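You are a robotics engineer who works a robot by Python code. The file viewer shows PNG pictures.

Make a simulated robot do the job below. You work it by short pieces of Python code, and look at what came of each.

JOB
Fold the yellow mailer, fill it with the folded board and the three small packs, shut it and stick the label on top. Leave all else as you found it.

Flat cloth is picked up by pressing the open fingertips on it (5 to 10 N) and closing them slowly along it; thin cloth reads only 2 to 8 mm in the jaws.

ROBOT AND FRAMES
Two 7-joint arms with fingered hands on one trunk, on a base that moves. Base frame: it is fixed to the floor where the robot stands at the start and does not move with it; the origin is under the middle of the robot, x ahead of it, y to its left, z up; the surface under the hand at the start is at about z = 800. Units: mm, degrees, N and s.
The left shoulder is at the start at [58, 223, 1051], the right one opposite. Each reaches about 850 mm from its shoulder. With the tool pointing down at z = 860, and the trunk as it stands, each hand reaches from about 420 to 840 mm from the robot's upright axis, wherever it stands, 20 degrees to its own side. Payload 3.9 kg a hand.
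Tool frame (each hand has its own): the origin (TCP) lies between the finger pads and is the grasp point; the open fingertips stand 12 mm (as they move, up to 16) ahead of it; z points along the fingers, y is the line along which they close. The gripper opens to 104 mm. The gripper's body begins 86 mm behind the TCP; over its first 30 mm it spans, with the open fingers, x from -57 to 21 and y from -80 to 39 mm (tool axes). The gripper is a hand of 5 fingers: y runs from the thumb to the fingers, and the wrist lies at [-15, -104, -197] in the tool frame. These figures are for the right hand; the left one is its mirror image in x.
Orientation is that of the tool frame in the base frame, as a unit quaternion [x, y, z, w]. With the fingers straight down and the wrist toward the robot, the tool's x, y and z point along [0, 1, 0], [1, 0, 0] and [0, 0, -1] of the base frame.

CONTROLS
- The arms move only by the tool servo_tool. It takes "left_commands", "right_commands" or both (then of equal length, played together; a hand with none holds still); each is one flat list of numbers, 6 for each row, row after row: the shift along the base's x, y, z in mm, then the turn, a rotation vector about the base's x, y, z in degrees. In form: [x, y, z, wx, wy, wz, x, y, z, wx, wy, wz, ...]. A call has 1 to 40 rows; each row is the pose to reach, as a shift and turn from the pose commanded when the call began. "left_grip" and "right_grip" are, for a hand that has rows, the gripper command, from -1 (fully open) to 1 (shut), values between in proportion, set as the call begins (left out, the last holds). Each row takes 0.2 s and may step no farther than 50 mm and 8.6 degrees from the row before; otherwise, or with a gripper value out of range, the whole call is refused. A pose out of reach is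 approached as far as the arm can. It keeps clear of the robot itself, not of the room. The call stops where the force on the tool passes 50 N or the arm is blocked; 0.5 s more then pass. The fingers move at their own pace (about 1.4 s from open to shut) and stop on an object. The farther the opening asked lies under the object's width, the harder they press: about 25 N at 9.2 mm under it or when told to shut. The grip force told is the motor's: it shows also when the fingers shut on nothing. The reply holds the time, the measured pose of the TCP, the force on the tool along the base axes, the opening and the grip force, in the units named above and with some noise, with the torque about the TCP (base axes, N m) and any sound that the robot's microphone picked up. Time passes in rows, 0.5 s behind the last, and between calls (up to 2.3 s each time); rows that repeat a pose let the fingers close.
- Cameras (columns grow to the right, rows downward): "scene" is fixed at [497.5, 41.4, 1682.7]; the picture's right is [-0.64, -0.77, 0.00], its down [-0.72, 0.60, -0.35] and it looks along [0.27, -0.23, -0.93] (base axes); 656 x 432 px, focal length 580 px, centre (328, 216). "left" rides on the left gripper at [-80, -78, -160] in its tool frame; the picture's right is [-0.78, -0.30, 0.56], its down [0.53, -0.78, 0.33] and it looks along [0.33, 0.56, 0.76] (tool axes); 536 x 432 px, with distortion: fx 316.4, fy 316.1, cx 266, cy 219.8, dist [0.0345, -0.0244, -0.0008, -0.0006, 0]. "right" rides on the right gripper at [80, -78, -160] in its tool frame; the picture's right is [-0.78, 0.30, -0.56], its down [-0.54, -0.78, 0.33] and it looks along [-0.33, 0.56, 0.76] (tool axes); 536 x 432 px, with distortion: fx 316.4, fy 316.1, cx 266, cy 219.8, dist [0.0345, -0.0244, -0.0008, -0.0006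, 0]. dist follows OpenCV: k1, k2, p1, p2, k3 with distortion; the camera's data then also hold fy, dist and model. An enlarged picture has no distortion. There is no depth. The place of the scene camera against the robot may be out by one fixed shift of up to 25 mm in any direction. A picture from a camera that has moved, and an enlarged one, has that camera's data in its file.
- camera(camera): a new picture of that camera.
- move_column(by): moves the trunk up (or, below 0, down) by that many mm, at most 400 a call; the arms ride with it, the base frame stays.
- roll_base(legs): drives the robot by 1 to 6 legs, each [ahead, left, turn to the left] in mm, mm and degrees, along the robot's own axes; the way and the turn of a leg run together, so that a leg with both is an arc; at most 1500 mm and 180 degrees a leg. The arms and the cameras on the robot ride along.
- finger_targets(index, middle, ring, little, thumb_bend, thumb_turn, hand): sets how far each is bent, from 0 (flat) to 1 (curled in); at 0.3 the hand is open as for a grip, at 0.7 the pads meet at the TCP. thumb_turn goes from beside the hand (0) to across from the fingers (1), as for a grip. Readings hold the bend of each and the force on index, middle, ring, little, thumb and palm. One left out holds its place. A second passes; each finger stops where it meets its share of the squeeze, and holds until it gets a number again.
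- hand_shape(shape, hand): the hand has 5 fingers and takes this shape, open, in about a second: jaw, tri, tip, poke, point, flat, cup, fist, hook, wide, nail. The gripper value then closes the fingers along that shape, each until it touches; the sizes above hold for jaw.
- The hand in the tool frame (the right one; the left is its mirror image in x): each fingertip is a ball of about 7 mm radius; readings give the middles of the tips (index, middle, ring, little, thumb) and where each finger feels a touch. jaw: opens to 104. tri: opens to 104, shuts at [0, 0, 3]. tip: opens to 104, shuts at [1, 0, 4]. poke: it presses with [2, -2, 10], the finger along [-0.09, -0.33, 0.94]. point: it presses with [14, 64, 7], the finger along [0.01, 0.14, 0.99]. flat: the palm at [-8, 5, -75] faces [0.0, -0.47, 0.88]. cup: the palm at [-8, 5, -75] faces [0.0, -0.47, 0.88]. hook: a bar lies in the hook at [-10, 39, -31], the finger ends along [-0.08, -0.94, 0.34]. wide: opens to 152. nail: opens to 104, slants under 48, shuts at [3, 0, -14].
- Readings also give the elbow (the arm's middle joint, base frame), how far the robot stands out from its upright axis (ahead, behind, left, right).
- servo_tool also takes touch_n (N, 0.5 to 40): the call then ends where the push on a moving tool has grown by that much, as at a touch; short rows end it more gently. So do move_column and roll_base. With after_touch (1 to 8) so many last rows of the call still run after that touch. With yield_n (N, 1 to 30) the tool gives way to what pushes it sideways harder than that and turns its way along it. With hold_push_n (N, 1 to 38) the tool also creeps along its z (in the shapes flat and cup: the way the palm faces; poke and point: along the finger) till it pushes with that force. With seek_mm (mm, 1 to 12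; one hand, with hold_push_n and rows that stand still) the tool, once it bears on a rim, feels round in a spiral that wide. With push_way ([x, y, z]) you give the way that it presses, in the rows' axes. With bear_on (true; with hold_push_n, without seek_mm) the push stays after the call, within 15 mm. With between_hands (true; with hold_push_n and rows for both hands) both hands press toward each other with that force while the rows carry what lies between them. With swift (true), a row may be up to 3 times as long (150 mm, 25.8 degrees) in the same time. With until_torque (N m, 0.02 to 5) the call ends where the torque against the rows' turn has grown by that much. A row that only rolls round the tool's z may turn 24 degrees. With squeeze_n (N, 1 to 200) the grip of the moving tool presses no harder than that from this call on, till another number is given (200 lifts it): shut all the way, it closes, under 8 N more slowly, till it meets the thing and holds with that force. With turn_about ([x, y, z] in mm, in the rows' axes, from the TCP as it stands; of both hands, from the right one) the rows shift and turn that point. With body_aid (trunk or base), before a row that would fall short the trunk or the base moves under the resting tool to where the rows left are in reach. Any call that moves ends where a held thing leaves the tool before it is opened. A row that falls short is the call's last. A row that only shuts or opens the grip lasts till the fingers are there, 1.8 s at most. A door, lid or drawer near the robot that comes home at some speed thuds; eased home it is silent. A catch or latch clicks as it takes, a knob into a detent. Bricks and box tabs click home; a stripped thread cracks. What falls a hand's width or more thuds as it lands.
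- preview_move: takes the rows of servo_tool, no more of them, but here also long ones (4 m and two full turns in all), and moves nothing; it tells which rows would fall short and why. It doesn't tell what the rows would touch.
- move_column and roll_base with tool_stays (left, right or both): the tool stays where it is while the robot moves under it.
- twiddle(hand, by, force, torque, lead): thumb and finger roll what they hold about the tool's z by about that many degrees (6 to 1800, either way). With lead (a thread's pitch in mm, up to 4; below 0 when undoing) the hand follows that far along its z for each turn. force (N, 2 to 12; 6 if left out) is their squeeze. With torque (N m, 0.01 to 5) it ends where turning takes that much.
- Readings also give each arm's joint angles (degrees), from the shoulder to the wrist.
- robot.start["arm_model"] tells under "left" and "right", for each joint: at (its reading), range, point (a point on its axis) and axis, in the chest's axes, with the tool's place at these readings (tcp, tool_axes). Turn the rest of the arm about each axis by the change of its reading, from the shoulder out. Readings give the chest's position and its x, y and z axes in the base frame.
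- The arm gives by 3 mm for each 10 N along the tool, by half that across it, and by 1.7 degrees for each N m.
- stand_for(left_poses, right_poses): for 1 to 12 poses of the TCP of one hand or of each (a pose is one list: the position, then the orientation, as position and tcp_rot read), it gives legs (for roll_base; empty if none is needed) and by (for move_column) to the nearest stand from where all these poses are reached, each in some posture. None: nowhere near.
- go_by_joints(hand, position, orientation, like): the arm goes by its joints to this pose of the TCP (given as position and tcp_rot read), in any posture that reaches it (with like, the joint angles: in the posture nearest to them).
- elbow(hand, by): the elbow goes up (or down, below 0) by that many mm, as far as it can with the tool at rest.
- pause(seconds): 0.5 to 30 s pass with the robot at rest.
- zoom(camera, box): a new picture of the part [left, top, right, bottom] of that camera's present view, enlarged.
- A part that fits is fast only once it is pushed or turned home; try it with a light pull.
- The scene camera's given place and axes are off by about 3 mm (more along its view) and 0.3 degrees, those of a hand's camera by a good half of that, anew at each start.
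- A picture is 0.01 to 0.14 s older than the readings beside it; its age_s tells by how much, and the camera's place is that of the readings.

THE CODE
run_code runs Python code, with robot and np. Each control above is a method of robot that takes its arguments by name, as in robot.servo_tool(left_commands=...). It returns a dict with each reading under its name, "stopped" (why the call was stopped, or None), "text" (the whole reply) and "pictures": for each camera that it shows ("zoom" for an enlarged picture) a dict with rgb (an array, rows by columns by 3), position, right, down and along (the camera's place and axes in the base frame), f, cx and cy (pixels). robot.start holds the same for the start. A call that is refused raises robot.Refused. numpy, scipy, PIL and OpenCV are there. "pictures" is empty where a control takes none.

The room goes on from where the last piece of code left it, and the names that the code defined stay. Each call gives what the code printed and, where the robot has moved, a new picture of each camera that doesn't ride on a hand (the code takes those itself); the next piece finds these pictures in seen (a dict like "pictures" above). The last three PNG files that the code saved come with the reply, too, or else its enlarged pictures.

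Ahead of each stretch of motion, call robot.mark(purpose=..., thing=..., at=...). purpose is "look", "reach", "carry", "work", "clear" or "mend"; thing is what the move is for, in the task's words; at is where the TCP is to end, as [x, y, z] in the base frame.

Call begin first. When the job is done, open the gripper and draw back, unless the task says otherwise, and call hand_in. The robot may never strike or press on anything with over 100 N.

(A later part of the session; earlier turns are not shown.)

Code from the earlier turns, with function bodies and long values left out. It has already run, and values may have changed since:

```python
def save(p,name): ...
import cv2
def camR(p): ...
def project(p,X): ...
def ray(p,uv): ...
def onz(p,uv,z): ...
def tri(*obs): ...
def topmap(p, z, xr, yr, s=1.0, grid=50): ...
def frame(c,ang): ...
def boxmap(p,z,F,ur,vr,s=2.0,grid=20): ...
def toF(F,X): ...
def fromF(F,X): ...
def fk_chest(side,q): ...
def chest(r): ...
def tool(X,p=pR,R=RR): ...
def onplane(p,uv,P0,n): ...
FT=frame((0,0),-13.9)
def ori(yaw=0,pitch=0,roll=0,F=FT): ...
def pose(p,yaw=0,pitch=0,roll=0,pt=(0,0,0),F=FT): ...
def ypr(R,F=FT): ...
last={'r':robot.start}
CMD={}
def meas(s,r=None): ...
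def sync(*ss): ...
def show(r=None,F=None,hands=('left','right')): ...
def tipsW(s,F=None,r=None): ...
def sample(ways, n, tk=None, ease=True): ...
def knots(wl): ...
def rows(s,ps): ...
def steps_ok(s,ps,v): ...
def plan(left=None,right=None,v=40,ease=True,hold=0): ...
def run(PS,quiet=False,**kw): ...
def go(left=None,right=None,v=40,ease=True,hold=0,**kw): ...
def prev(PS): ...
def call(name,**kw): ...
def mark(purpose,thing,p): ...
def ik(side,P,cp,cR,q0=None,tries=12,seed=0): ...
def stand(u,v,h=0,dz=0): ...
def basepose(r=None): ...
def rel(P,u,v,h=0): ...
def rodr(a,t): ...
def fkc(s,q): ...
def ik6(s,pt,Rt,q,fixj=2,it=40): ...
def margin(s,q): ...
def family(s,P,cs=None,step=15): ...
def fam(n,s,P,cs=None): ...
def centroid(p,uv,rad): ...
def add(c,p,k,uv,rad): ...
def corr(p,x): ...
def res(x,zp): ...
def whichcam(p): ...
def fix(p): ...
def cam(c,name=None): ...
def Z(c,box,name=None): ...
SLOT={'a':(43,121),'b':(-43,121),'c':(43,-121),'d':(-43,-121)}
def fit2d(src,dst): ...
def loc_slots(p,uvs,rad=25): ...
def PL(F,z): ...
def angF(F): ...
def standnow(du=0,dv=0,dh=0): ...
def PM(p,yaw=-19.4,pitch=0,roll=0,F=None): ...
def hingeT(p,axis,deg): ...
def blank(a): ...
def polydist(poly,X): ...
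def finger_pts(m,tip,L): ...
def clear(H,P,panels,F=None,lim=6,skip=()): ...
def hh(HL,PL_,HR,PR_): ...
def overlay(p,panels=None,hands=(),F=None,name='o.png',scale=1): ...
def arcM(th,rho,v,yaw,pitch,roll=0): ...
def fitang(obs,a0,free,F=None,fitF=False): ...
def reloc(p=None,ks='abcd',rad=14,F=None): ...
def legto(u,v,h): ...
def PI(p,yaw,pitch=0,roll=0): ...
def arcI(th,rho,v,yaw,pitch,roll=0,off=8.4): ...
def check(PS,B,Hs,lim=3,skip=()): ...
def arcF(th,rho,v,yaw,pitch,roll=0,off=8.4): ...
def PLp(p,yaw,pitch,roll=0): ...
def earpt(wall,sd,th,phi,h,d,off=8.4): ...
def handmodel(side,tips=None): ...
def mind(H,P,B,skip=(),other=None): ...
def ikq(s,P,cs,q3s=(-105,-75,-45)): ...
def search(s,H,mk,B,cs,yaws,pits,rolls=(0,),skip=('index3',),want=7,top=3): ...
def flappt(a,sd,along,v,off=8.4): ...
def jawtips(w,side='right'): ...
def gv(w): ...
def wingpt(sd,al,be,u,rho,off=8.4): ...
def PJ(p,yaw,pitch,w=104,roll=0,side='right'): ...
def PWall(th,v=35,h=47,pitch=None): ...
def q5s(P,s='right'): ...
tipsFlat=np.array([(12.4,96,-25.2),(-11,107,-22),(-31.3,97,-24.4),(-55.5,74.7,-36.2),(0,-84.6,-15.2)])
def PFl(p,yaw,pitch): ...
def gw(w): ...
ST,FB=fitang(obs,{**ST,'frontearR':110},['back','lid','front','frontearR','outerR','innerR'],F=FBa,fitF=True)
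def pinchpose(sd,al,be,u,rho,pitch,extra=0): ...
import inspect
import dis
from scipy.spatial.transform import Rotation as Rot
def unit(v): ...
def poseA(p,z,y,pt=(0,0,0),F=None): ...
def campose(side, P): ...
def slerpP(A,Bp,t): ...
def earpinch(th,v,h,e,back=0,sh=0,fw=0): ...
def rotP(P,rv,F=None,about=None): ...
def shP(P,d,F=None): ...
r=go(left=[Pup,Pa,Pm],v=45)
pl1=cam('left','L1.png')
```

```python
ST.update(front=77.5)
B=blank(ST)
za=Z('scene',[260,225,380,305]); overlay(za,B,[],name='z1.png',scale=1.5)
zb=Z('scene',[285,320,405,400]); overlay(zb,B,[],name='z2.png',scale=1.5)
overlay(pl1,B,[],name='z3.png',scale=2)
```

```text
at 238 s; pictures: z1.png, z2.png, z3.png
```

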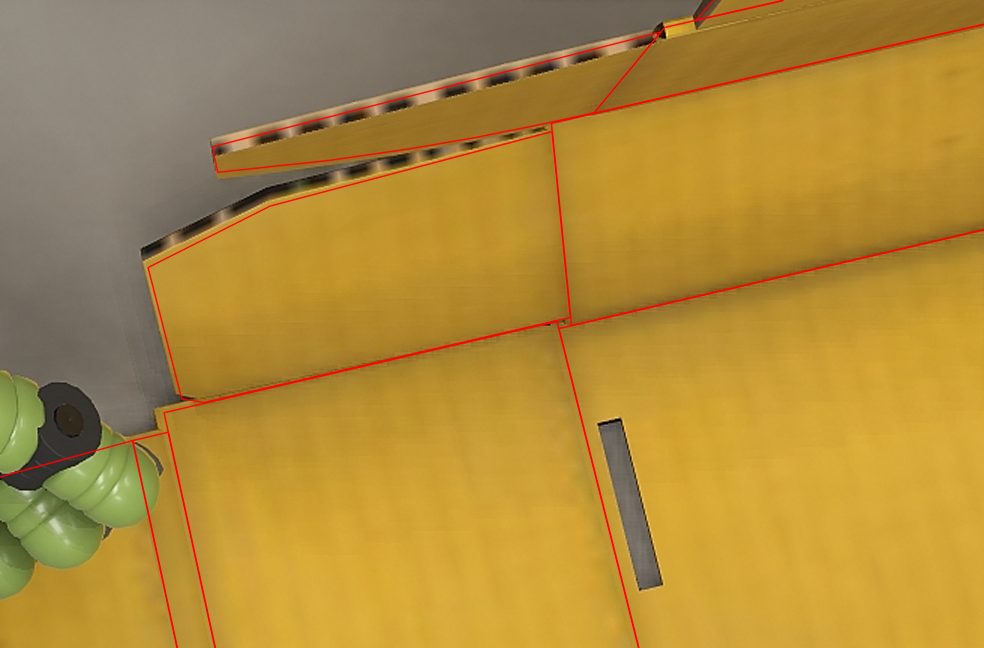

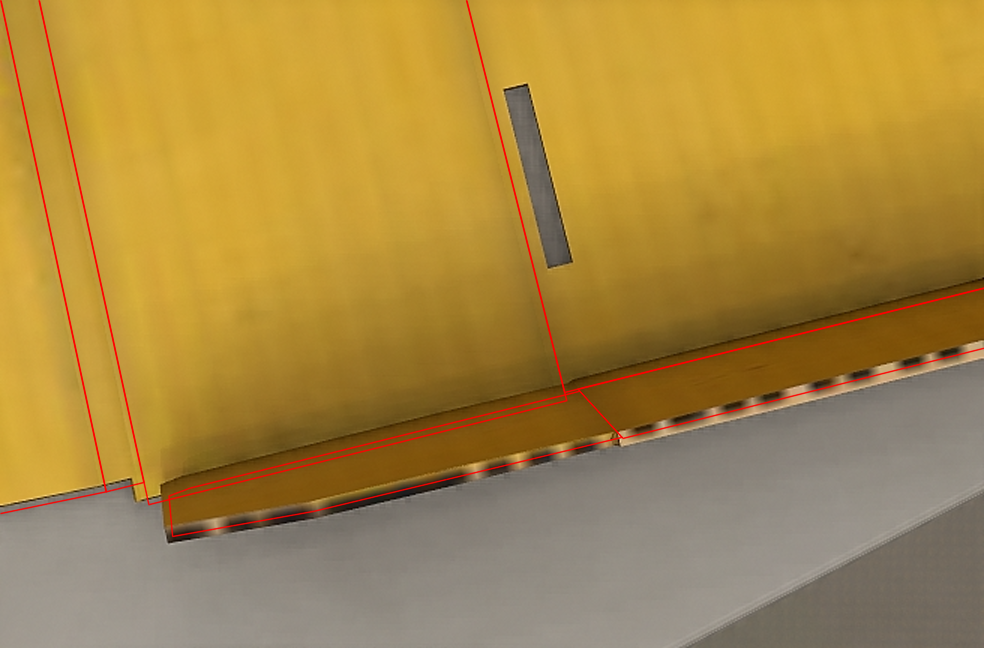

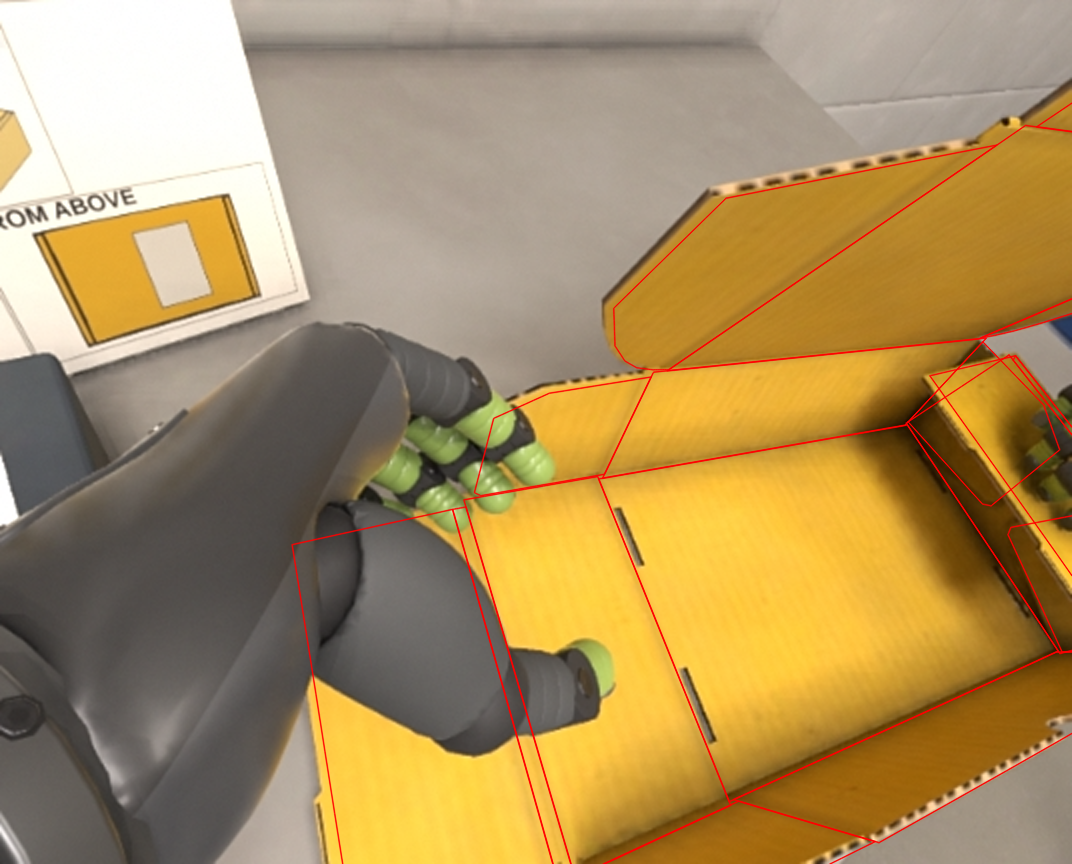

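```python
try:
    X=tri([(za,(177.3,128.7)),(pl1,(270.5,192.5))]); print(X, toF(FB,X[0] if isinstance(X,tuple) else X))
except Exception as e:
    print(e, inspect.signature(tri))
tipsV=jawtips(50,'left').copy(); tipsV[1]=[11,107,-22]; tipsV[4]=[0,-84.6,-15.2]
HLv=handmodel('left',tipsV)
def spanpose(mid,pitch,roll,yaw=0): return pose(np.array(mid,float),yaw,pitch,roll,pt=tipsV[1],F=FB)
def tp(P,t): return toF(FB,P[0]+P[1]@np.asarray(t,float))
B90=blank({**ST,'back':89.5,'front':89})
for roll in (0,-8,-15,-22):
    P1=spanpose([104,172,880],7,roll); P2=spanpose([87,172,880],2.5,roll)
    print(roll,tp(P1,tipsV[4]).round(1),clear(HLv,P1,B,lim=12),'|',tp(P2,tipsV[4]).round(1),clear(HLv,P2,B90,lim=12))
PR=meas('right'); tr=np.array(last['right_fingertips']); HRw=handmodel('right',tr)
mid=tp(PR,tr[1]); print([tp(PR,t).round(1) for t in tr])
for a in (0,8,14,20):
    Q=rotP(PR,[0,-a,0],about=tp(PR,tr[0]))
    print(a,tp(Q,[0,0,-130]).round(),clear(HRw,Q,B90,lim=12,skip=('index3','middle3','ring3')))
```

```text
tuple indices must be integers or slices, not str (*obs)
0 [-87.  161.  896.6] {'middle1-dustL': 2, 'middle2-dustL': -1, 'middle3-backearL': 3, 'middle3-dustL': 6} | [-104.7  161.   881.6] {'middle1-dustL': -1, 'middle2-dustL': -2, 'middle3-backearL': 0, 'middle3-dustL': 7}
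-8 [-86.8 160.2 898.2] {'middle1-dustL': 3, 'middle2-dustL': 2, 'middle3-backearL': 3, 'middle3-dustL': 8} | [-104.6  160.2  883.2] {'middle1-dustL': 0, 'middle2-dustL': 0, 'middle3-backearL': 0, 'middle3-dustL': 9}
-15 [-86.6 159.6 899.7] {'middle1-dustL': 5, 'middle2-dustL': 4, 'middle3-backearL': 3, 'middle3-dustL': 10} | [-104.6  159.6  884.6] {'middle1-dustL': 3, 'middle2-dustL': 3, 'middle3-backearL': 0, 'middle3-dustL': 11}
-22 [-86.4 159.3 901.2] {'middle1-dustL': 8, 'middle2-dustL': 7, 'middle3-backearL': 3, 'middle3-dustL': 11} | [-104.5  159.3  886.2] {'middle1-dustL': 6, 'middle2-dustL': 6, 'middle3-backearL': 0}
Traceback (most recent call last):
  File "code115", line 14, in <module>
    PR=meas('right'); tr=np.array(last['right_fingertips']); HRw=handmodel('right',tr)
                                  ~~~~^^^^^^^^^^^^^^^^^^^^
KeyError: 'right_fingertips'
at 238 s; pictures: none, as the robot has not moved
```

```python
print(last.keys())
X=tri((za,(177.3,128.7)),(pl1,(270.5,192.5))); print(X); print(toF(FB,X[0] if isinstance(X,tuple) else X))
PR=meas('right'); tr=np.array(last['r']['right_fingertips']); HRw=handmodel('right',tr)
print([tp(PR,t).round(1) for t in tr])
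for a in (0,8,14,20):
    Q=rotP(PR,[0,-a,0],about=tp(PR,tr[0]))
    print(a,tp(Q,[0,0,-130]).round(),clear(HRw,Q,B90,lim=12,skip=('index3','middle3','ring3')))
```

```text
dict_keys(['r'])
(array([732.6, -93.3, 870. ]), [1.2, 1.2])
[ 99.9 177.7 870. ]
[array([-21.4, -71.4, 888.1]), array([ -5.1, -71. , 887.5]), array([ 11.5, -71.3, 889.6]), array([ 27.4, -74.4, 903.4]), array([ -16.6, -137.8,  866.4])]
0 [ -15. -147. 1003.] {'little1-dustR': 0, 'little1-lid': 0, 'little2-lid': 10, 'palm-dustR': -9, 'palm-lid': -1, 'thumb2-frontearR': 9, 'thumb2-innerR': 11, 'thumb2-outerR': -1, 'thumb2-stripR': 4, 'wrist-dustR': -2}
8 [ -31. -147. 1003.] {'little1-dustR': 6, 'little1-lid': 6, 'palm-dustR': 1, 'palm-lid': 6, 'thumb2-frontearR': 9, 'thumb2-innerR': 11, 'thumb2-outerR': -1, 'thumb2-stripR': 4, 'wrist-dustR': 10}
14 [ -43. -147. 1001.] {'little1-dustR': 12, 'little1-lid': 12, 'palm-dustR': 9, 'palm-lid': 11, 'thumb2-frontearR': 9, 'thumb2-innerR': 10, 'thumb2-outerR': -1, 'thumb2-stripR': 4}
20 [ -55. -147.  998.] {'thumb2-frontearR': 9, 'thumb2-innerR': 10, 'thumb2-outerR': -1, 'thumb2-stripR': 3}
at 238 s; pictures: none, as the robot has not moved
```

```python
print([tp(CMD['left'],t).round() for t in tipsV[[1,4]]], clear(HLv,CMD['left'],B,lim=15))
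P1=spanpose([105.5,175,880.5],6.5,-20); P1a=spanpose([108,203,890],6.5,-32)
QR=rotP(CMD['right'],[0,-14,0],about=[-19,-72,888.1]); 
PS=plan(left=[P1a,P1],right=[slerpP(CMD['right'],QR,0.6),QR],v=22)
print(check(PS,B,{'left':HLv,'right':HRw},lim=2,skip=('thumb2','index3','middle3','ring3')))
print(tp(P1,tipsV[4]).round(1), [tp(QR,t).round(1) for t in tr])
rr=prev(PS)
if 'every row' in rr['text']:
    mark('mend','yellow mailer: hold both long walls upright by their left ears',P1)
    call('finger_targets',middle=0,thumb_bend=0,thumb_turn=1,hand='left')
    r=run(PS)
    print(r['left_fingertips'],r['left_bend'])
    za=Z('scene',[240,225,400,400],'z1.png'); pl=cam('left','L1.png')
```

```text
[array([118., 240., 905.]), array([-72., 238., 937.])] {}
0
[-85.2 162.3 899.6] [array([-21.8, -71.6, 887.7]), array([ -5.8, -71.3, 891.1]), array([  9.8, -71.6, 897.2]), array([ 21.7, -74.8, 914.5]), array([ -11.8, -138. ,  867.6])]
10 rows: every row is in reach
left fingertips at the last pose, as now bent (base frame): [[657.0, -87.0, 870.0], [664.0, -72.0, 865.0], [672.0, -57.0, 862.0], [682.0, -43.0, 868.0], [601.0, -52.0, 876.0]]
right fingertips at the last pose, as now bent (base frame): [[514.0, -263.0, 887.0], [528.0, -270.0, 891.0], [543.0, -277.0, 899.0], [551.0, -285.0, 914.0], [493.0, -327.0, 867.0]]
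t 242.3 stopped: None
left [630.5  86.3 873.1] ypr [-12.3   6.5 -19.9] F [-0.2 -0.   0.1] w 95.0 fingers ff [0.0, 0.6, 0.0, 0.0, 0.0, 0.0] q [76, 36, -50, 85, 68, -78, 34]
right [ 563.5 -165.5  882. ] ypr [ 82.5 -18.4 -14.6] F [0.4 0.7 1.5] w 54.3 wide ff [1.1, 0.1, 0.0, 0.1, 0.1, 0.0] q [81, 51, -68, 100, 106, -47, -47]
  > left_touch: [-, [11.8, 103.7, -15.2], -, -, -]
  > right_touch: [[10.8, 35.8, 12.0], -, -, -, -]
[[-5.6, 32.3, 4.7], [11.2, 107.4, -20.4], [27.3, 33.2, -0.5], [42.6, 34.5, -12.0], [-2.7, -77.3, -7.1]] [0.51, 0.0, 0.51, 0.51, 0.03, 0.94]
at 242 s; pictures: scene, z1.png, L1.png
```

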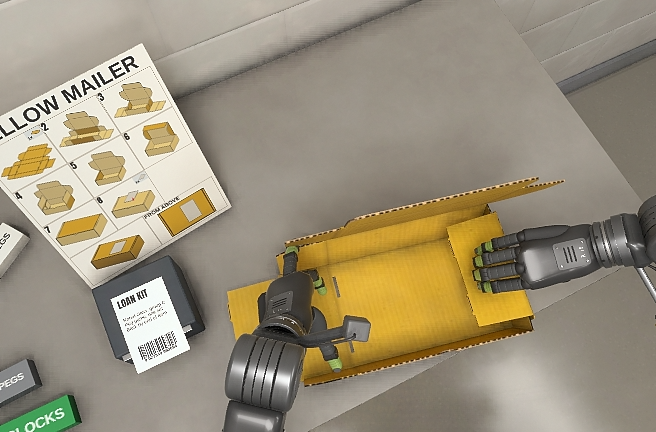

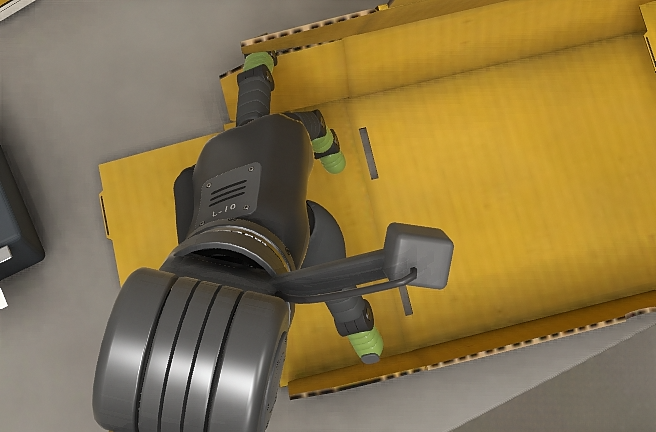

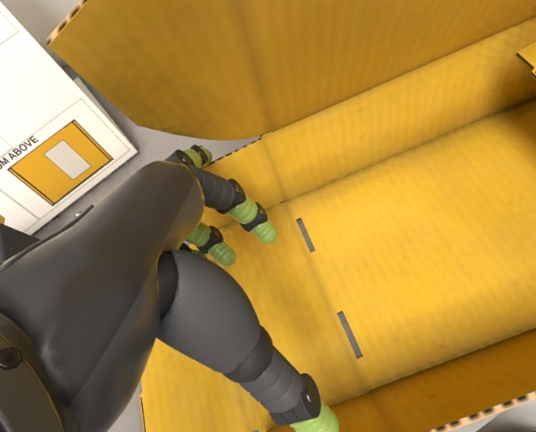

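```python
tipsV=np.array(r['left_fingertips']); HLv=handmodel('left',tipsV)
PL=meas('left'); print('contact',tp(PL,[11.8,103.7,-15.2]).round(1),'mid',tp(PL,tipsV[1]).round(1),'thumb',tp(PL,tipsV[4]).round(1))
def rel(rows,F=None):
    F=FB if F is None else F
    out=[]
    for q in rows:
        q=list(q)+[0]*(6-len(q)); out+=list(F[1]@np.array(q[:3],float))+list(F[1]@np.array(q[3:],float))
    return [float(x) for x in out]
mark('work','yellow mailer: back wall upright',shP(PL,[-19,0,0]))
rows=[[0,0,0]]+[[-19*s,0,0] for s in (0.04,0.14,0.3,0.5,0.7,0.86,0.96,1)]
r=call('servo_tool',left_commands=rel(rows),hold_push_n=3,push_way=[0,0,-1],bear_on=True)
show(); PL=meas('left'); tl=np.array(r['left_fingertips'])
print('mid',tp(PL,tl[1]).round(1),'thumb',tp(PL,tl[4]).round(1))
ps=cam('scene'); za=Z('scene',[240,225,400,400]); 
ST.update(back=90); B=blank(ST); overlay(ps,B,[],name='o.png',scale=2); overlay(za,B,[],name='z1.png',scale=1.5)
pl=cam('left','L1.png')
```

```text
contact [103.2 172.9 871.6] mid [107.4 174.1 876.2] thumb [-76.9 156.3 889.4]
t 244.6 stopped: None
left [610.9  91.  869.1] ypr [-12.2   6.7 -20. ] F [ 0.1 -0.5 -0.3] w 95.0 fingers ff [0.0, 0.6, 0.1, 0.0, 0.1, 0.0] q [74, 38, -49, 90, 68, -78, 36]
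right [ 563.4 -165.8  881.9] ypr [ 82.4 -18.3 -14.5] F [-0.2 -0.9  1.5] w 53.8 wide ff [0.9, 0.0, 0.0, 0.0, 0.3, 0.0] q [81, 51, -68, 100, 106, -47, -47]
  > left_touch: [-, [9.7, 100.2, -22.2], -, -, -]
  > right_touch: [[9.3, 36.4, 11.2], -, -, -, [-0.1, -27.3, 4.7]]
mid [ 88.3 173.5 873.9] thumb [-97.  156.6 885.7]
at 245 s; pictures: scene, o.png, z1.png, L1.png
```

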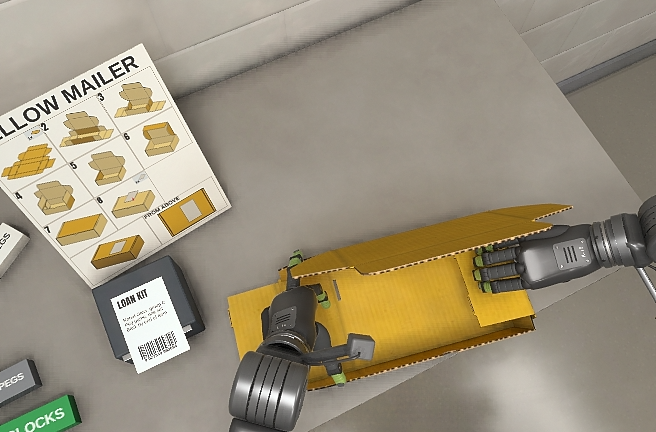

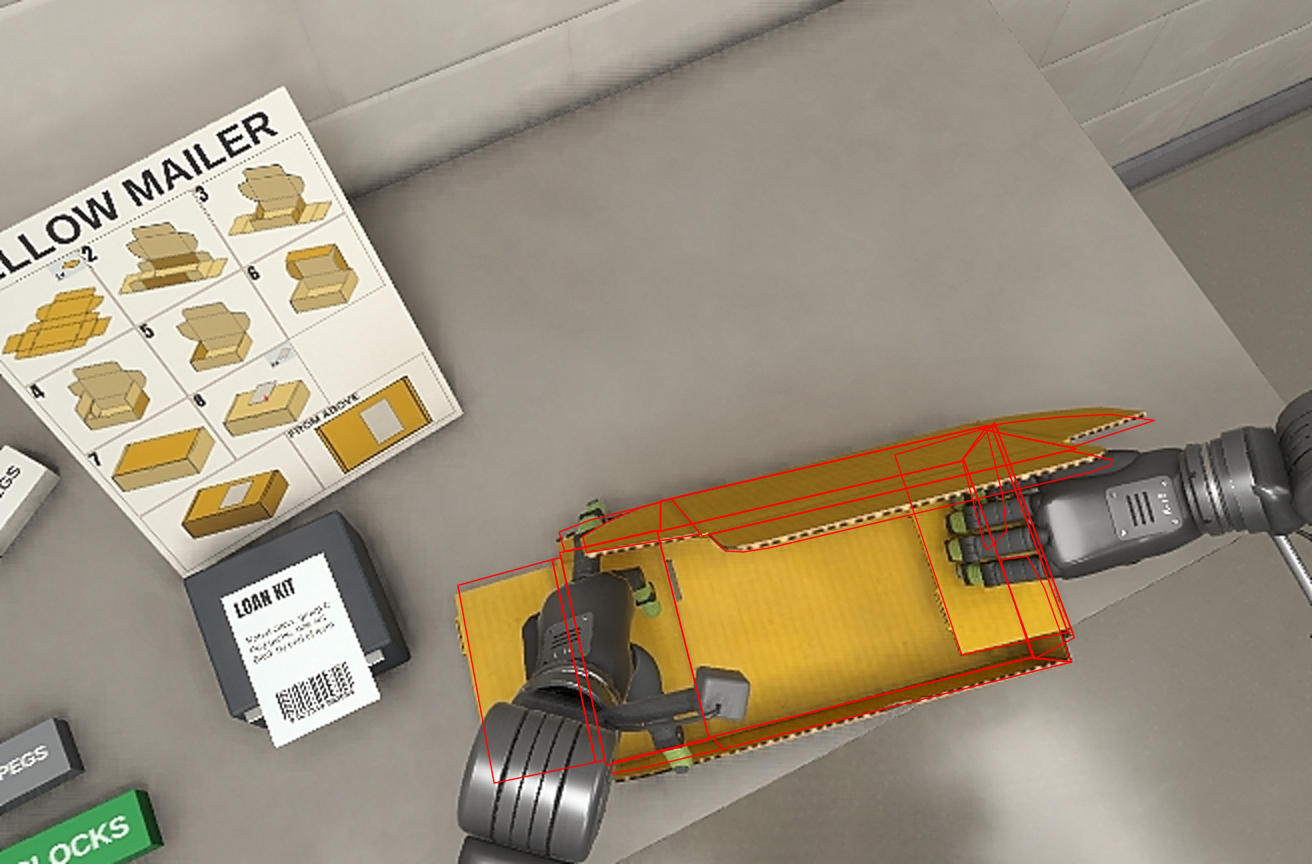

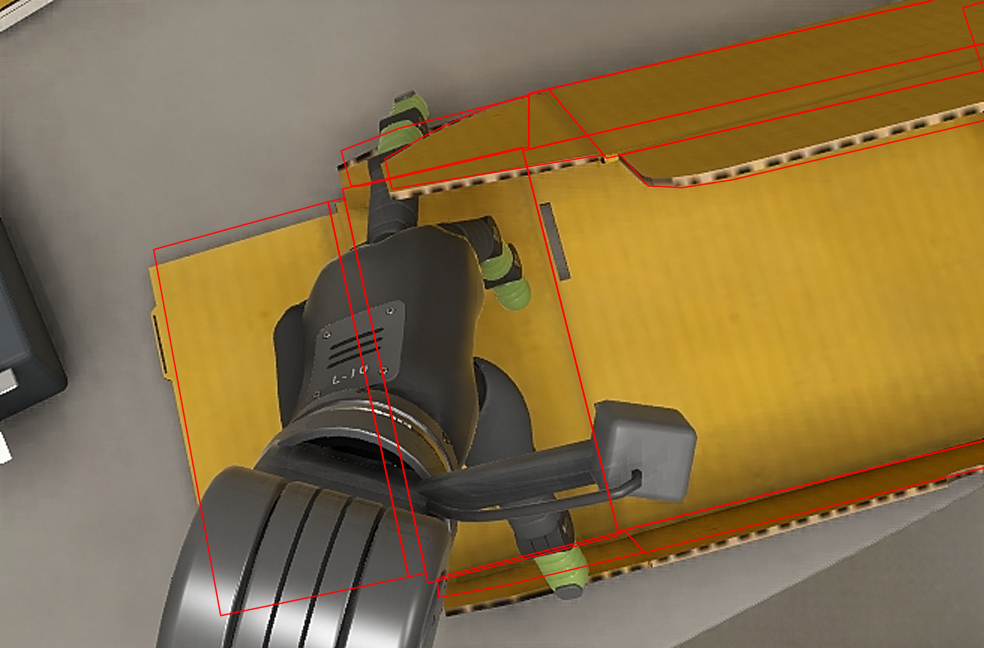

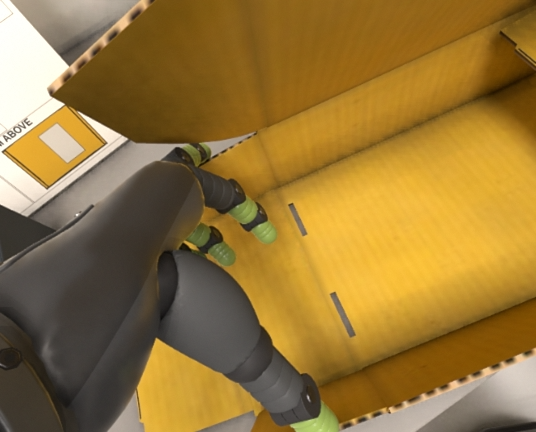

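```python
def darkc(p,X,rad=22):
    u,v=project(p,X); g=np.asarray(p['rgb']).astype(float)
    x0,y0=int(max(u-rad,0)),int(max(v-rad,0)); s=g[y0:int(v+rad),x0:int(u+rad)]
    yel=(s[...,0]-s[...,2])/(s[...,0]+1); m=(yel<0.38)
    n,lab,st,c=cv2.connectedComponentsWithStats(m.astype(np.uint8))
    if n<2: return None
    k=1+np.argmin(np.hypot(c[1:,0]+x0-u,c[1:,1]+y0-v)+1000*(st[1:,4]<12)); return np.array([c[k,0]+x0,c[k,1]+y0])
for k in 'ab':
    uv=darkc(pl,fromF(FB,np.array([SLOT[k][0]-4,SLOT[k][1],802.])),32); print(k,uv,toF(FB,onz(pl,uv,802)).round(1))
# wing corners in scene zoom (picture scale 1.5)
for uv in [(149,268),(219,616)]: print(toF(FB,onz(za,np.array(uv)/1.5,802.5)).round(1))
zt_=Z('scene',[300,350,380,403],'z1.png')
zr=Z('right',[60,170,220,340]); overlay(zr,B,[],name='z2.png',scale=1.5)
zl=Z('left',[260,330,440,432],'z3.png')
```

```text
a [297.3 219.3] [ 40.  123.9 802. ]
b [342.5 314.9] [-46.6 122.  802. ]
[ 67.5 289.9 802.5]
[-76.  287.3 802.5]
at 245 s; pictures: z1.png, z2.png, z3.png
```

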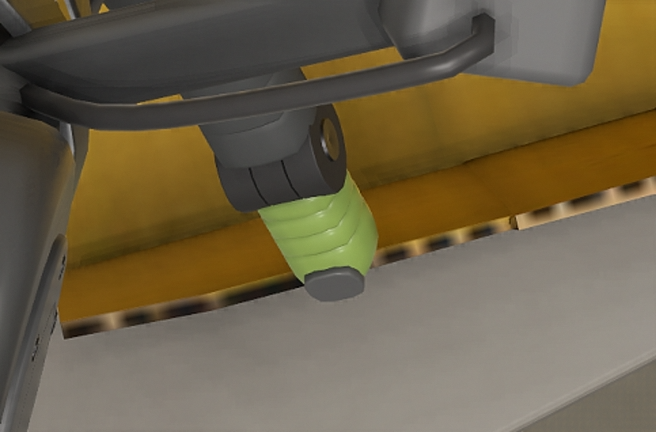

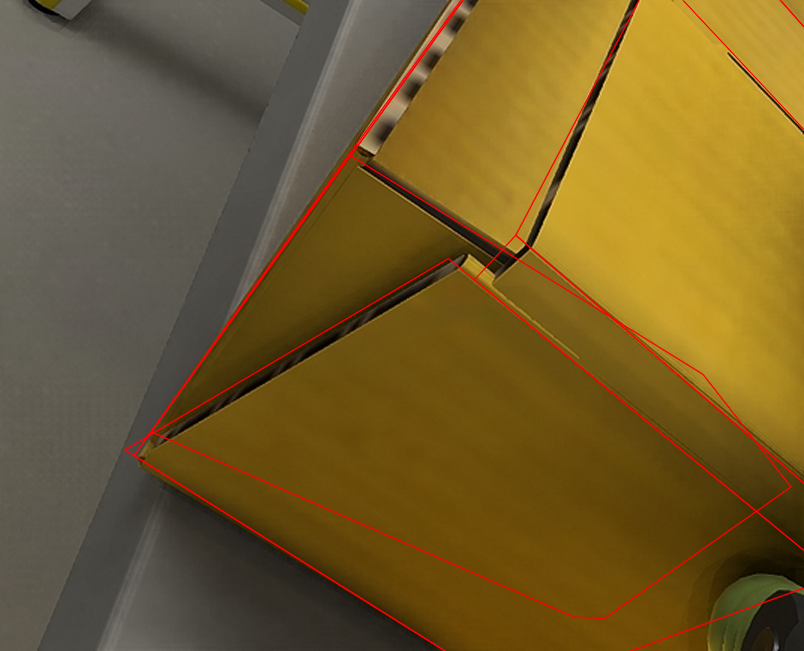

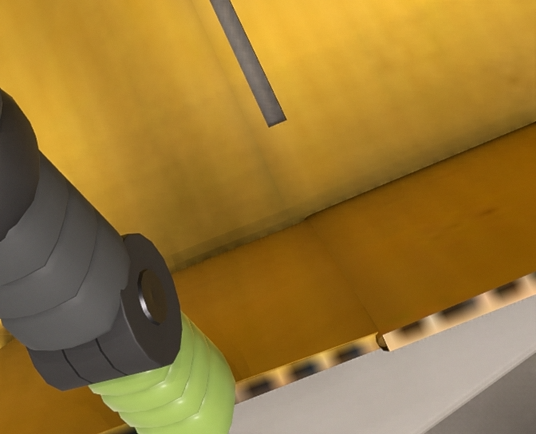

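```python
def refit(pairs,F=None):
    # pairs: (model uv, measured uv in old frame F) -> new frame
    F=FB if F is None else F
    A=np.array([p[0] for p in pairs],float); Bm=np.array([p[1] for p in pairs],float)
    a=A-A.mean(0); b=Bm-Bm.mean(0)
    th=np.arctan2((a[:,0]*b[:,1]-a[:,1]*b[:,0]).sum(),(a*b).sum()); R=np.array([[np.cos(th),-np.sin(th)],[np.sin(th),np.cos(th)]])
    t=Bm.mean(0)-R@A.mean(0); res=np.abs((A@R.T+t)-Bm).max()
    R3=np.eye(3); R3[:2,:2]=R
    Fn=(fromF(F,np.array([t[0],t[1],0.])),F[1]@R3); print('refit d',t.round(1),np.degrees(th).round(2),'res',res.round(1),'T',toF(FT,Fn[0]).round(1),round(angF(Fn)+13.9,1)); return Fn
FB=refit([((43,121),(40,123.9)),((-43,121),(-46.6,122)),((76,287),(67.5,289.9)),((-82,-127),(-79.5,-127.5))])
X=tri((zt_,(514,222)),(zl,(381,342))); print(toF(FB,X[0]).round(1),X[1])
print('edge by scene at z874', [toF(FB,onz(zt_,np.array(uv,float),874.5)).round(1) for uv in [(514,222),(385,255),(290,283)]])
print('mid',tp(PL,tl[1]).round(1),'thumb',tp(PL,tl[4]).round(1), 'thumb px',project(zt_,PL[0]+PL[1]@tl[4]))
zb=Z('scene',[270,235,350,288],'z1.png'); print('mid px',project(zb,PL[0]+PL[1]@tl[1]))
zc=Z('left',[160,110,290,200],'z2.png')
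```

```text
refit d [-0.6  1.6] 1.46 res 0.7 T [597.8 -65.    0. ] -10.9
[-98.  124.3 870.1] [0.6, 0.6]
edge by scene at z874 [array([-98.4, 124. , 874.5]), array([-97.9, 146.1, 874.5]), array([-98.2, 162.3, 874.5])]
mid [ 93.3 169.5 873.9] thumb [-92.5 157.4 885.7] thumb px [310.8 234. ]
mid px [213.1 155.9]
at 245 s; pictures: z1.png, z2.png
```

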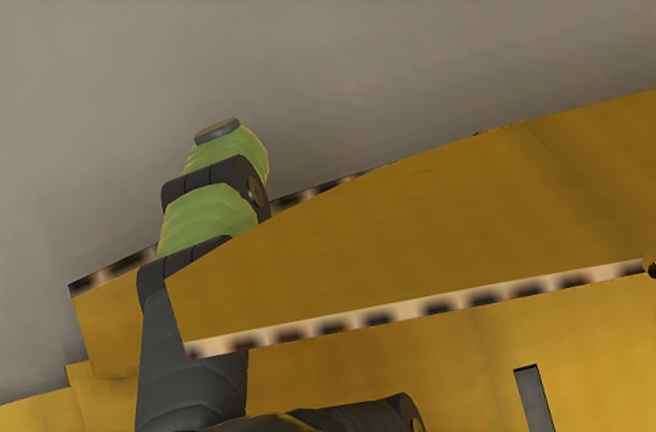

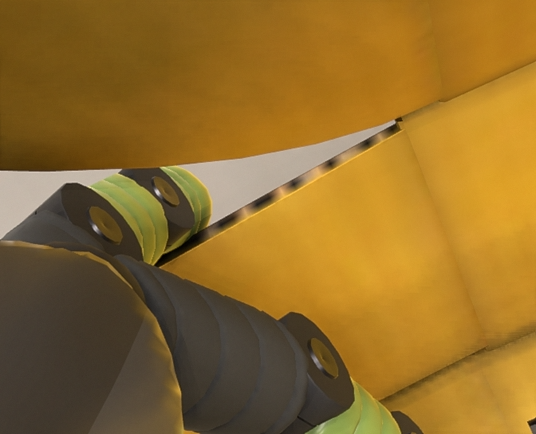

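```python
sync('left'); tipsV=tl.copy()
P=CMD['left']; m=tp(P,tipsV[1]); 
P2=rotP(shP(P,np.array([85.3,170,878.3])-m),[0,-1.7,0],about=[85.3,170,878.3])
print(tp(P2,tipsV[1]).round(1),tp(P2,tipsV[4]).round(1))
mark('work','yellow mailer: front wall upright',P2)
r=go(left=[P2],v=4)
PL=meas('left'); tl=np.array(r['left_fingertips']); print('mid',tp(PL,tl[1]).round(1),'thumb',tp(PL,tl[4]).round(1))
zt_=Z('scene',[300,350,380,403],'z1.png'); zb=Z('scene',[270,235,350,288],'z2.png'); zl=Z('left',[260,330,440,432],'z3.png')
print(project(zt_,PL[0]+PL[1]@tl[4]),project(zb,PL[0]+PL[1]@tl[1]))
```

```text
[ 85.3 170.  878.3] [-100.7  157.9  884.6]
Traceback (most recent call last):
  File "code122", line 7, in <module>
    r=go(left=[P2],v=4)
  File "code18", line 66, in go
    def go(left=None,right=None,v=40,ease=True,hold=0,**kw): return run(plan(left,right,v,ease,hold),**kw)
                                                                    ~~~^^^^^^^^^^^^^^^^^^^^^^^^^^^^^^^^^^^
  File "code18", line 58, in run
    a={s+'_commands':rows(s,ps[i:i+m]) for s,ps in PS.items()}
                     ~~~~^^^^^^^^^^^^^
TypeError: 'list' object is not callable
at 245 s; pictures: none, as the robot has not moved
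```

```python
import types
def rows(s,ps):
    out=[]; p0,R0=CMD[s]
    for p,R in ps: out+=list(np.asarray(p)-p0)+list(np.degrees(Rot.from_matrix(R@R0.T).as_rotvec()))
    return [float(x) for x in out]
def gl(code):
    o=set()
    for i in dis.get_instructions(code):
        if i.opname=='LOAD_GLOBAL': o.add(i.argval)
    for c in code.co_consts:
        if isinstance(c,types.CodeType): o|=gl(c)
    return o
used={}
for n,f in list(globals().items()):
    if isinstance(f,types.FunctionType) and f.__code__.co_filename.startswith('code'):
        for g in gl(f.__code__):
            if g in globals() and not isinstance(globals()[g],(types.FunctionType,types.ModuleType,type)): used.setdefault(g,[]).append(n)
for g,v in used.items(): print(g,type(globals()[g]).__name__,v[:6])
print([ (i.opname,i.argval) for i in dis.get_instructions(run) if i.opname in('LOAD_GLOBAL','LOAD_ATTR','LOAD_CONST','STORE_SUBSCR')])
print([ (i.argval) for i in dis.get_instructions(call) if i.opname in('LOAD_GLOBAL','LOAD_ATTR','LOAD_CONST','STORE_SUBSCR')])
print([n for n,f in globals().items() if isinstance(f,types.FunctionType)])
```

```text
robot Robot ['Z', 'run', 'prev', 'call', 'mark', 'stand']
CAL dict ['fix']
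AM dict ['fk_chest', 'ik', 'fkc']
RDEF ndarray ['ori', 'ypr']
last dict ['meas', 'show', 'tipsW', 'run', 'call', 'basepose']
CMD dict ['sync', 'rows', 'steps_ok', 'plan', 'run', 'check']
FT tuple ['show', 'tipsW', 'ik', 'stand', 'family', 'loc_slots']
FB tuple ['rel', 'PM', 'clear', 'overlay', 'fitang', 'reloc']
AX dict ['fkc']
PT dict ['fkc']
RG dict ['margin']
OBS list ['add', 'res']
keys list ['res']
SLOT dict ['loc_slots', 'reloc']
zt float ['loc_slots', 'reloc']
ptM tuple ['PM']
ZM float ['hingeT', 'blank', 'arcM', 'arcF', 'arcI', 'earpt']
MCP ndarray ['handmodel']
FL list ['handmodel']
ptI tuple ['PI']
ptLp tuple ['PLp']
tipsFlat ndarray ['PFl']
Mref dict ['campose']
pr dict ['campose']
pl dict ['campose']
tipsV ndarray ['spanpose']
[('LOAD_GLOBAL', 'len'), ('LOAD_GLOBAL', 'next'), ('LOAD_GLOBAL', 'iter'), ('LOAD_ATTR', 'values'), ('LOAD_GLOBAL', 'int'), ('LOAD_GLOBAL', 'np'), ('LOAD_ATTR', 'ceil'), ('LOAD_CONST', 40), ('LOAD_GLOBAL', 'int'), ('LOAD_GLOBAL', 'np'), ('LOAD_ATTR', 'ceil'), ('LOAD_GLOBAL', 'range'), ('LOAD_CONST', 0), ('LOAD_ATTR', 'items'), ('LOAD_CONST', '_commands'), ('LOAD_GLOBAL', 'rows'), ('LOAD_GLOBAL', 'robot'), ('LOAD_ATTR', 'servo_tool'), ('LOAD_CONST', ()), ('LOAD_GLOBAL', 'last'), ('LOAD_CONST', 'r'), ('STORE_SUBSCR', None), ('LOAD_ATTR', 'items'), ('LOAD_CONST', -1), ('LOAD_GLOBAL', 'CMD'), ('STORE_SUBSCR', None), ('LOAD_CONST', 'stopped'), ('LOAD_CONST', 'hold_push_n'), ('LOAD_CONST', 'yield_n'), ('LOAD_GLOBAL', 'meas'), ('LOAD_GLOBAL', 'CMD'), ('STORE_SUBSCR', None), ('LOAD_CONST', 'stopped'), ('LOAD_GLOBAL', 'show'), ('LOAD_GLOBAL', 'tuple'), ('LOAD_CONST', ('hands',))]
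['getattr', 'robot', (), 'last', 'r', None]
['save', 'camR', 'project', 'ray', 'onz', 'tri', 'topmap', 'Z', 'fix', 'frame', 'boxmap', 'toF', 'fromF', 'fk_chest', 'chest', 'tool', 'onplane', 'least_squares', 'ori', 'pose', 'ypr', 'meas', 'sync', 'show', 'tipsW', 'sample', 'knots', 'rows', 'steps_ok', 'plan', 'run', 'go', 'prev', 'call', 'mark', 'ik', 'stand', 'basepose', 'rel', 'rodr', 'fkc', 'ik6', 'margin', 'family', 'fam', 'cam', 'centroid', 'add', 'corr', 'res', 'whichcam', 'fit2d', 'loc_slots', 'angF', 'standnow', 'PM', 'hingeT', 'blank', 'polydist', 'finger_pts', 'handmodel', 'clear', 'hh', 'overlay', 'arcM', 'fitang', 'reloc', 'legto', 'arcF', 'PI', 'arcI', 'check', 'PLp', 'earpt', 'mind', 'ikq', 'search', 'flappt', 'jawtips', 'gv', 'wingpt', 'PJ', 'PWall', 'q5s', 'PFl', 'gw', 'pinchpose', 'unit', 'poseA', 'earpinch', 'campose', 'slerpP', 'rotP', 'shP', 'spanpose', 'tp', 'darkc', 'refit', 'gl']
at 245 s; pictures: none, as the robot has not moved
```

```python
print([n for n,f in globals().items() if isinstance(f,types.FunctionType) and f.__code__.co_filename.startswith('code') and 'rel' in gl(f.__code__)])
r=go(left=[P2],v=4)
PL=meas('left'); tl=np.array(r['left_fingertips']); print('mid',tp(PL,tl[1]).round(1),'thumb',tp(PL,tl[4]).round(1))
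zt_=Z('scene',[300,350,380,403],'z1.png'); zb=Z('scene',[270,235,350,288],'z2.png'); zl=Z('left',[260,330,440,432],'z3.png')
print(project(zt_,PL[0]+PL[1]@tl[4]),project(zb,PL[0]+PL[1]@tl[1]))
```

```text
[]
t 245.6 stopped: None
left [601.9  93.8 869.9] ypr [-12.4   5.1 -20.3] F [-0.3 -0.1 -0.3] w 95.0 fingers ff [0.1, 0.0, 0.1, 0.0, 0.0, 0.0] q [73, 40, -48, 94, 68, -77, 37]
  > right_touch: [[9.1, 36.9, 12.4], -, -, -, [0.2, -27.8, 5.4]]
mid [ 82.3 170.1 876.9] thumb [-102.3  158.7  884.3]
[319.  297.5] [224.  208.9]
at 246 s; pictures: scene, z1.png, z2.png, z3.png
```

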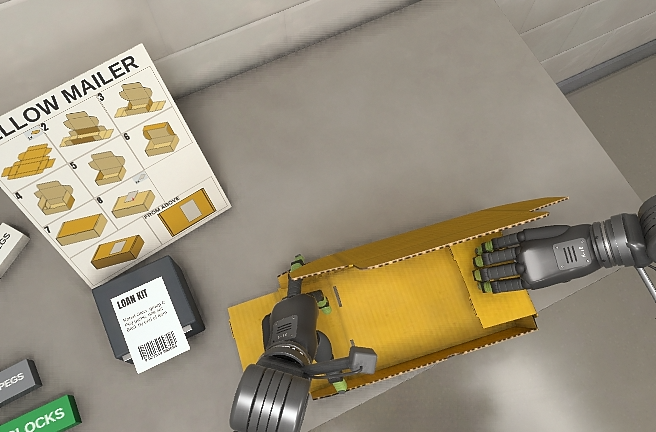

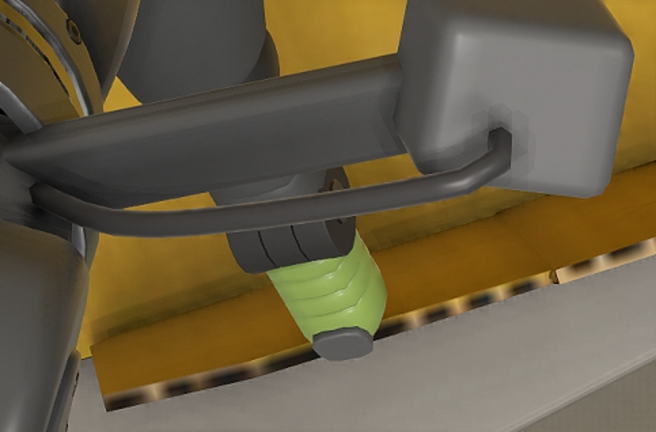

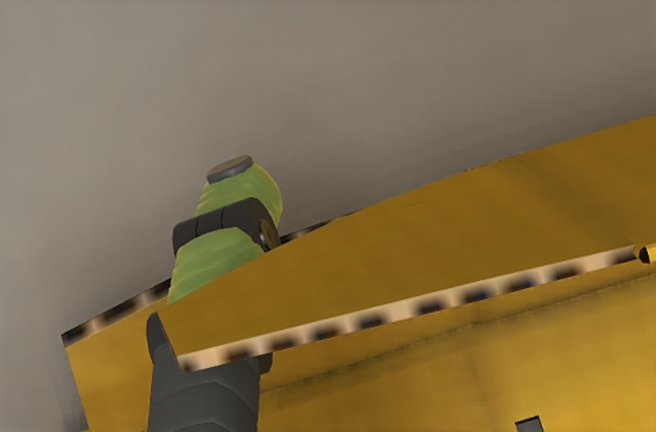

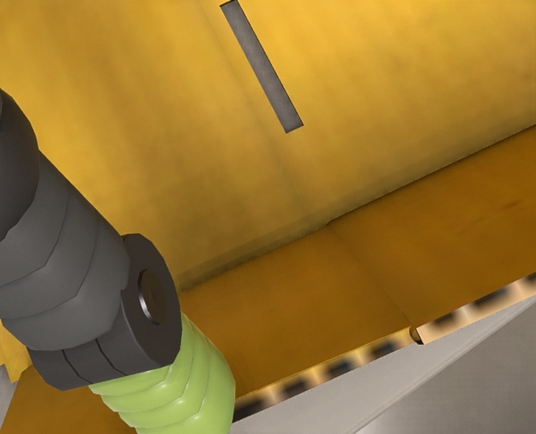

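```python
pl=cam('left','L1.png'); za=Z('scene',[215,235,385,410])
prs=[]
for k in 'ab':
    uv=darkc(pl,fromF(FB,np.array([SLOT[k][0]-9,SLOT[k][1],802.])),32); q=toF(FB,onz(pl,uv,802)); print(k,uv,q.round(1)); prs.append((SLOT[k],q[:2]))
save(za,'z1.png')
zr=Z('right',[60,170,220,340],'z2.png')
print(r['left_fingertips'],r['left_bend'],r['left_finger forces'],r['left_ft_force'])
```

```text
a [298.3 224.6] [ 32.6 122.2 802. ]
b [347.5 317.8] [-53.5 119.  802. ]
[[-5.6, 32.3, 4.7], [9.3, 106.9, -21.1], [27.3, 33.2, -0.5], [42.6, 34.5, -12.0], [-2.7, -77.3, -7.1]] [0.51, 0.0, 0.51, 0.51, 0.03, 0.94] [0.1, 0.0, 0.1, 0.0, 0.0, 0.0] [-0.3, 0.0, -0.3]
at 246 s; pictures: L1.png, z1.png, z2.png
```

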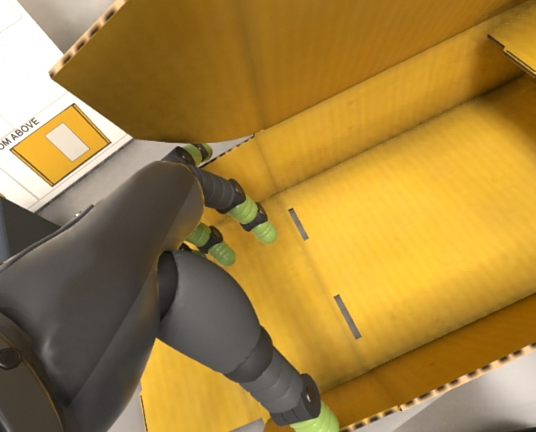

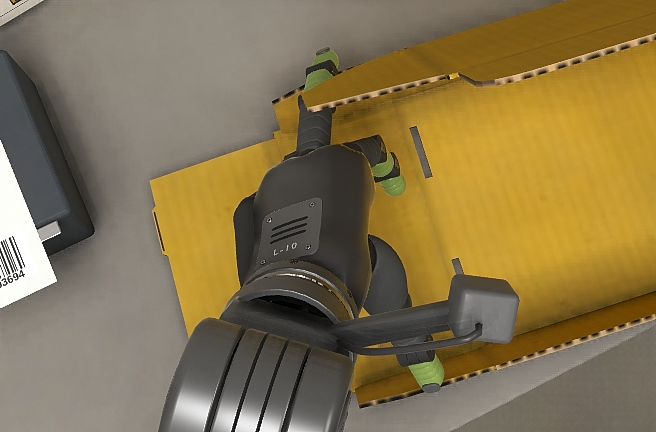

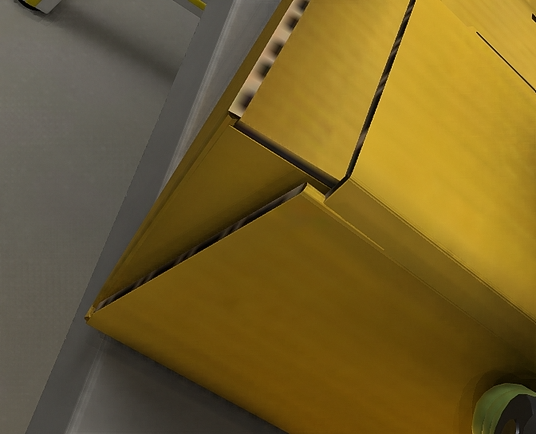

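```python
prs.append(((76,287),toF(FB,onz(za,np.array([149.5,180.]),802.5))[:2]))
c=toF(FB,onz(zr,np.array([87,320.]),801)); print(c); prs.append(((-82,-128),c[:2]))
FB=refit(prs)
a=fitang([(zb,('backearL',3),(63,341)),(zb,('dustL',2),(180,364)),(zt_,('frontearL',3),(106,404)),(zt_,('front',2),(553,276))],ST,['back','lid','front'],FB)
print(a)
```

```text
[ -82.  -129.7  801. ]
refit d [-5.6  0.1] 2.22 res 1.3 T [592.4 -63.9   0. ] -8.7
{'back': 87.2, 'lid': 24.9, 'front': 77.1} err [0.8 1.4 0.8 0.3]
{'back': np.float64(87.16062157959762), 'lid': np.float64(24.916847465057813), 'front': np.float64(77.06688269819031), 'frontearR': 93, 'backearR': 95, 'outerR': 87, 'innerR': 97}
at 246 s; pictures: none, as the robot has not moved
```

```python
ST.update(a); B=blank(ST)
P=CMD['left']; print(tp(P,tl[1]).round(1),tp(P,tl[4]).round(1),tp(P,tl[0]).round(1))
A1=shP(P,[1,3,8]); A2=shP(P,[-14,4,9]); A3=shP(P,[-40,0,9])
HLv=handmodel('left',tl)
PS=plan(left=[A1,A2,A3],v=9)
for Q in PS['left']: print(tp(Q,tl[1]).round(),clear(HLv,Q,B,lim=6))
mark('reach','yellow mailer: front wall, to hold it upright',pose([-90,50,842],0,0,0,F=FB))
r=run(PS)
zt_=Z('scene',[300,350,380,403]); zb=Z('scene',[270,235,350,288],'z2.png')
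ps=cam('scene'); overlay(ps,B,[],name='o.png',scale=2)
```

```text
[ 96.  166.  877.5] [-89.  161.4 884.6] [ 18.7 147.9 864.9]
[ 97. 167. 881.] {'middle1-dustL': 1, 'middle2-dustL': 1}
[ 97. 169. 885.] {'middle1-dustL': 0, 'middle2-dustL': 0}
[ 93. 170. 886.] {'middle1-dustL': 2, 'middle2-dustL': 2}
[ 85. 170. 886.] {'middle2-dustL': 4, 'middle3-backearL': 4}
[ 77. 170. 886.] {}
[ 70. 169. 886.] {}
[ 64. 168. 886.] {}
[ 59. 167. 886.] {}
[ 56. 166. 886.] {}
t 248.1 stopped: None
left [563.9  98.2 878.6] ypr [-12.2   5.2 -20.3] F [-0.2 -0.7 -0.1] w 95.0 fingers ff [0.0, 0.1, 0.1, 0.0, 0.1, 0.0] q [70, 45, -46, 103, 69, -79, 42]
  > right_touch: [[9.6, 36.3, 11.7], -, -, -, -]
at 248 s; pictures: scene, z2.png, o.png
```

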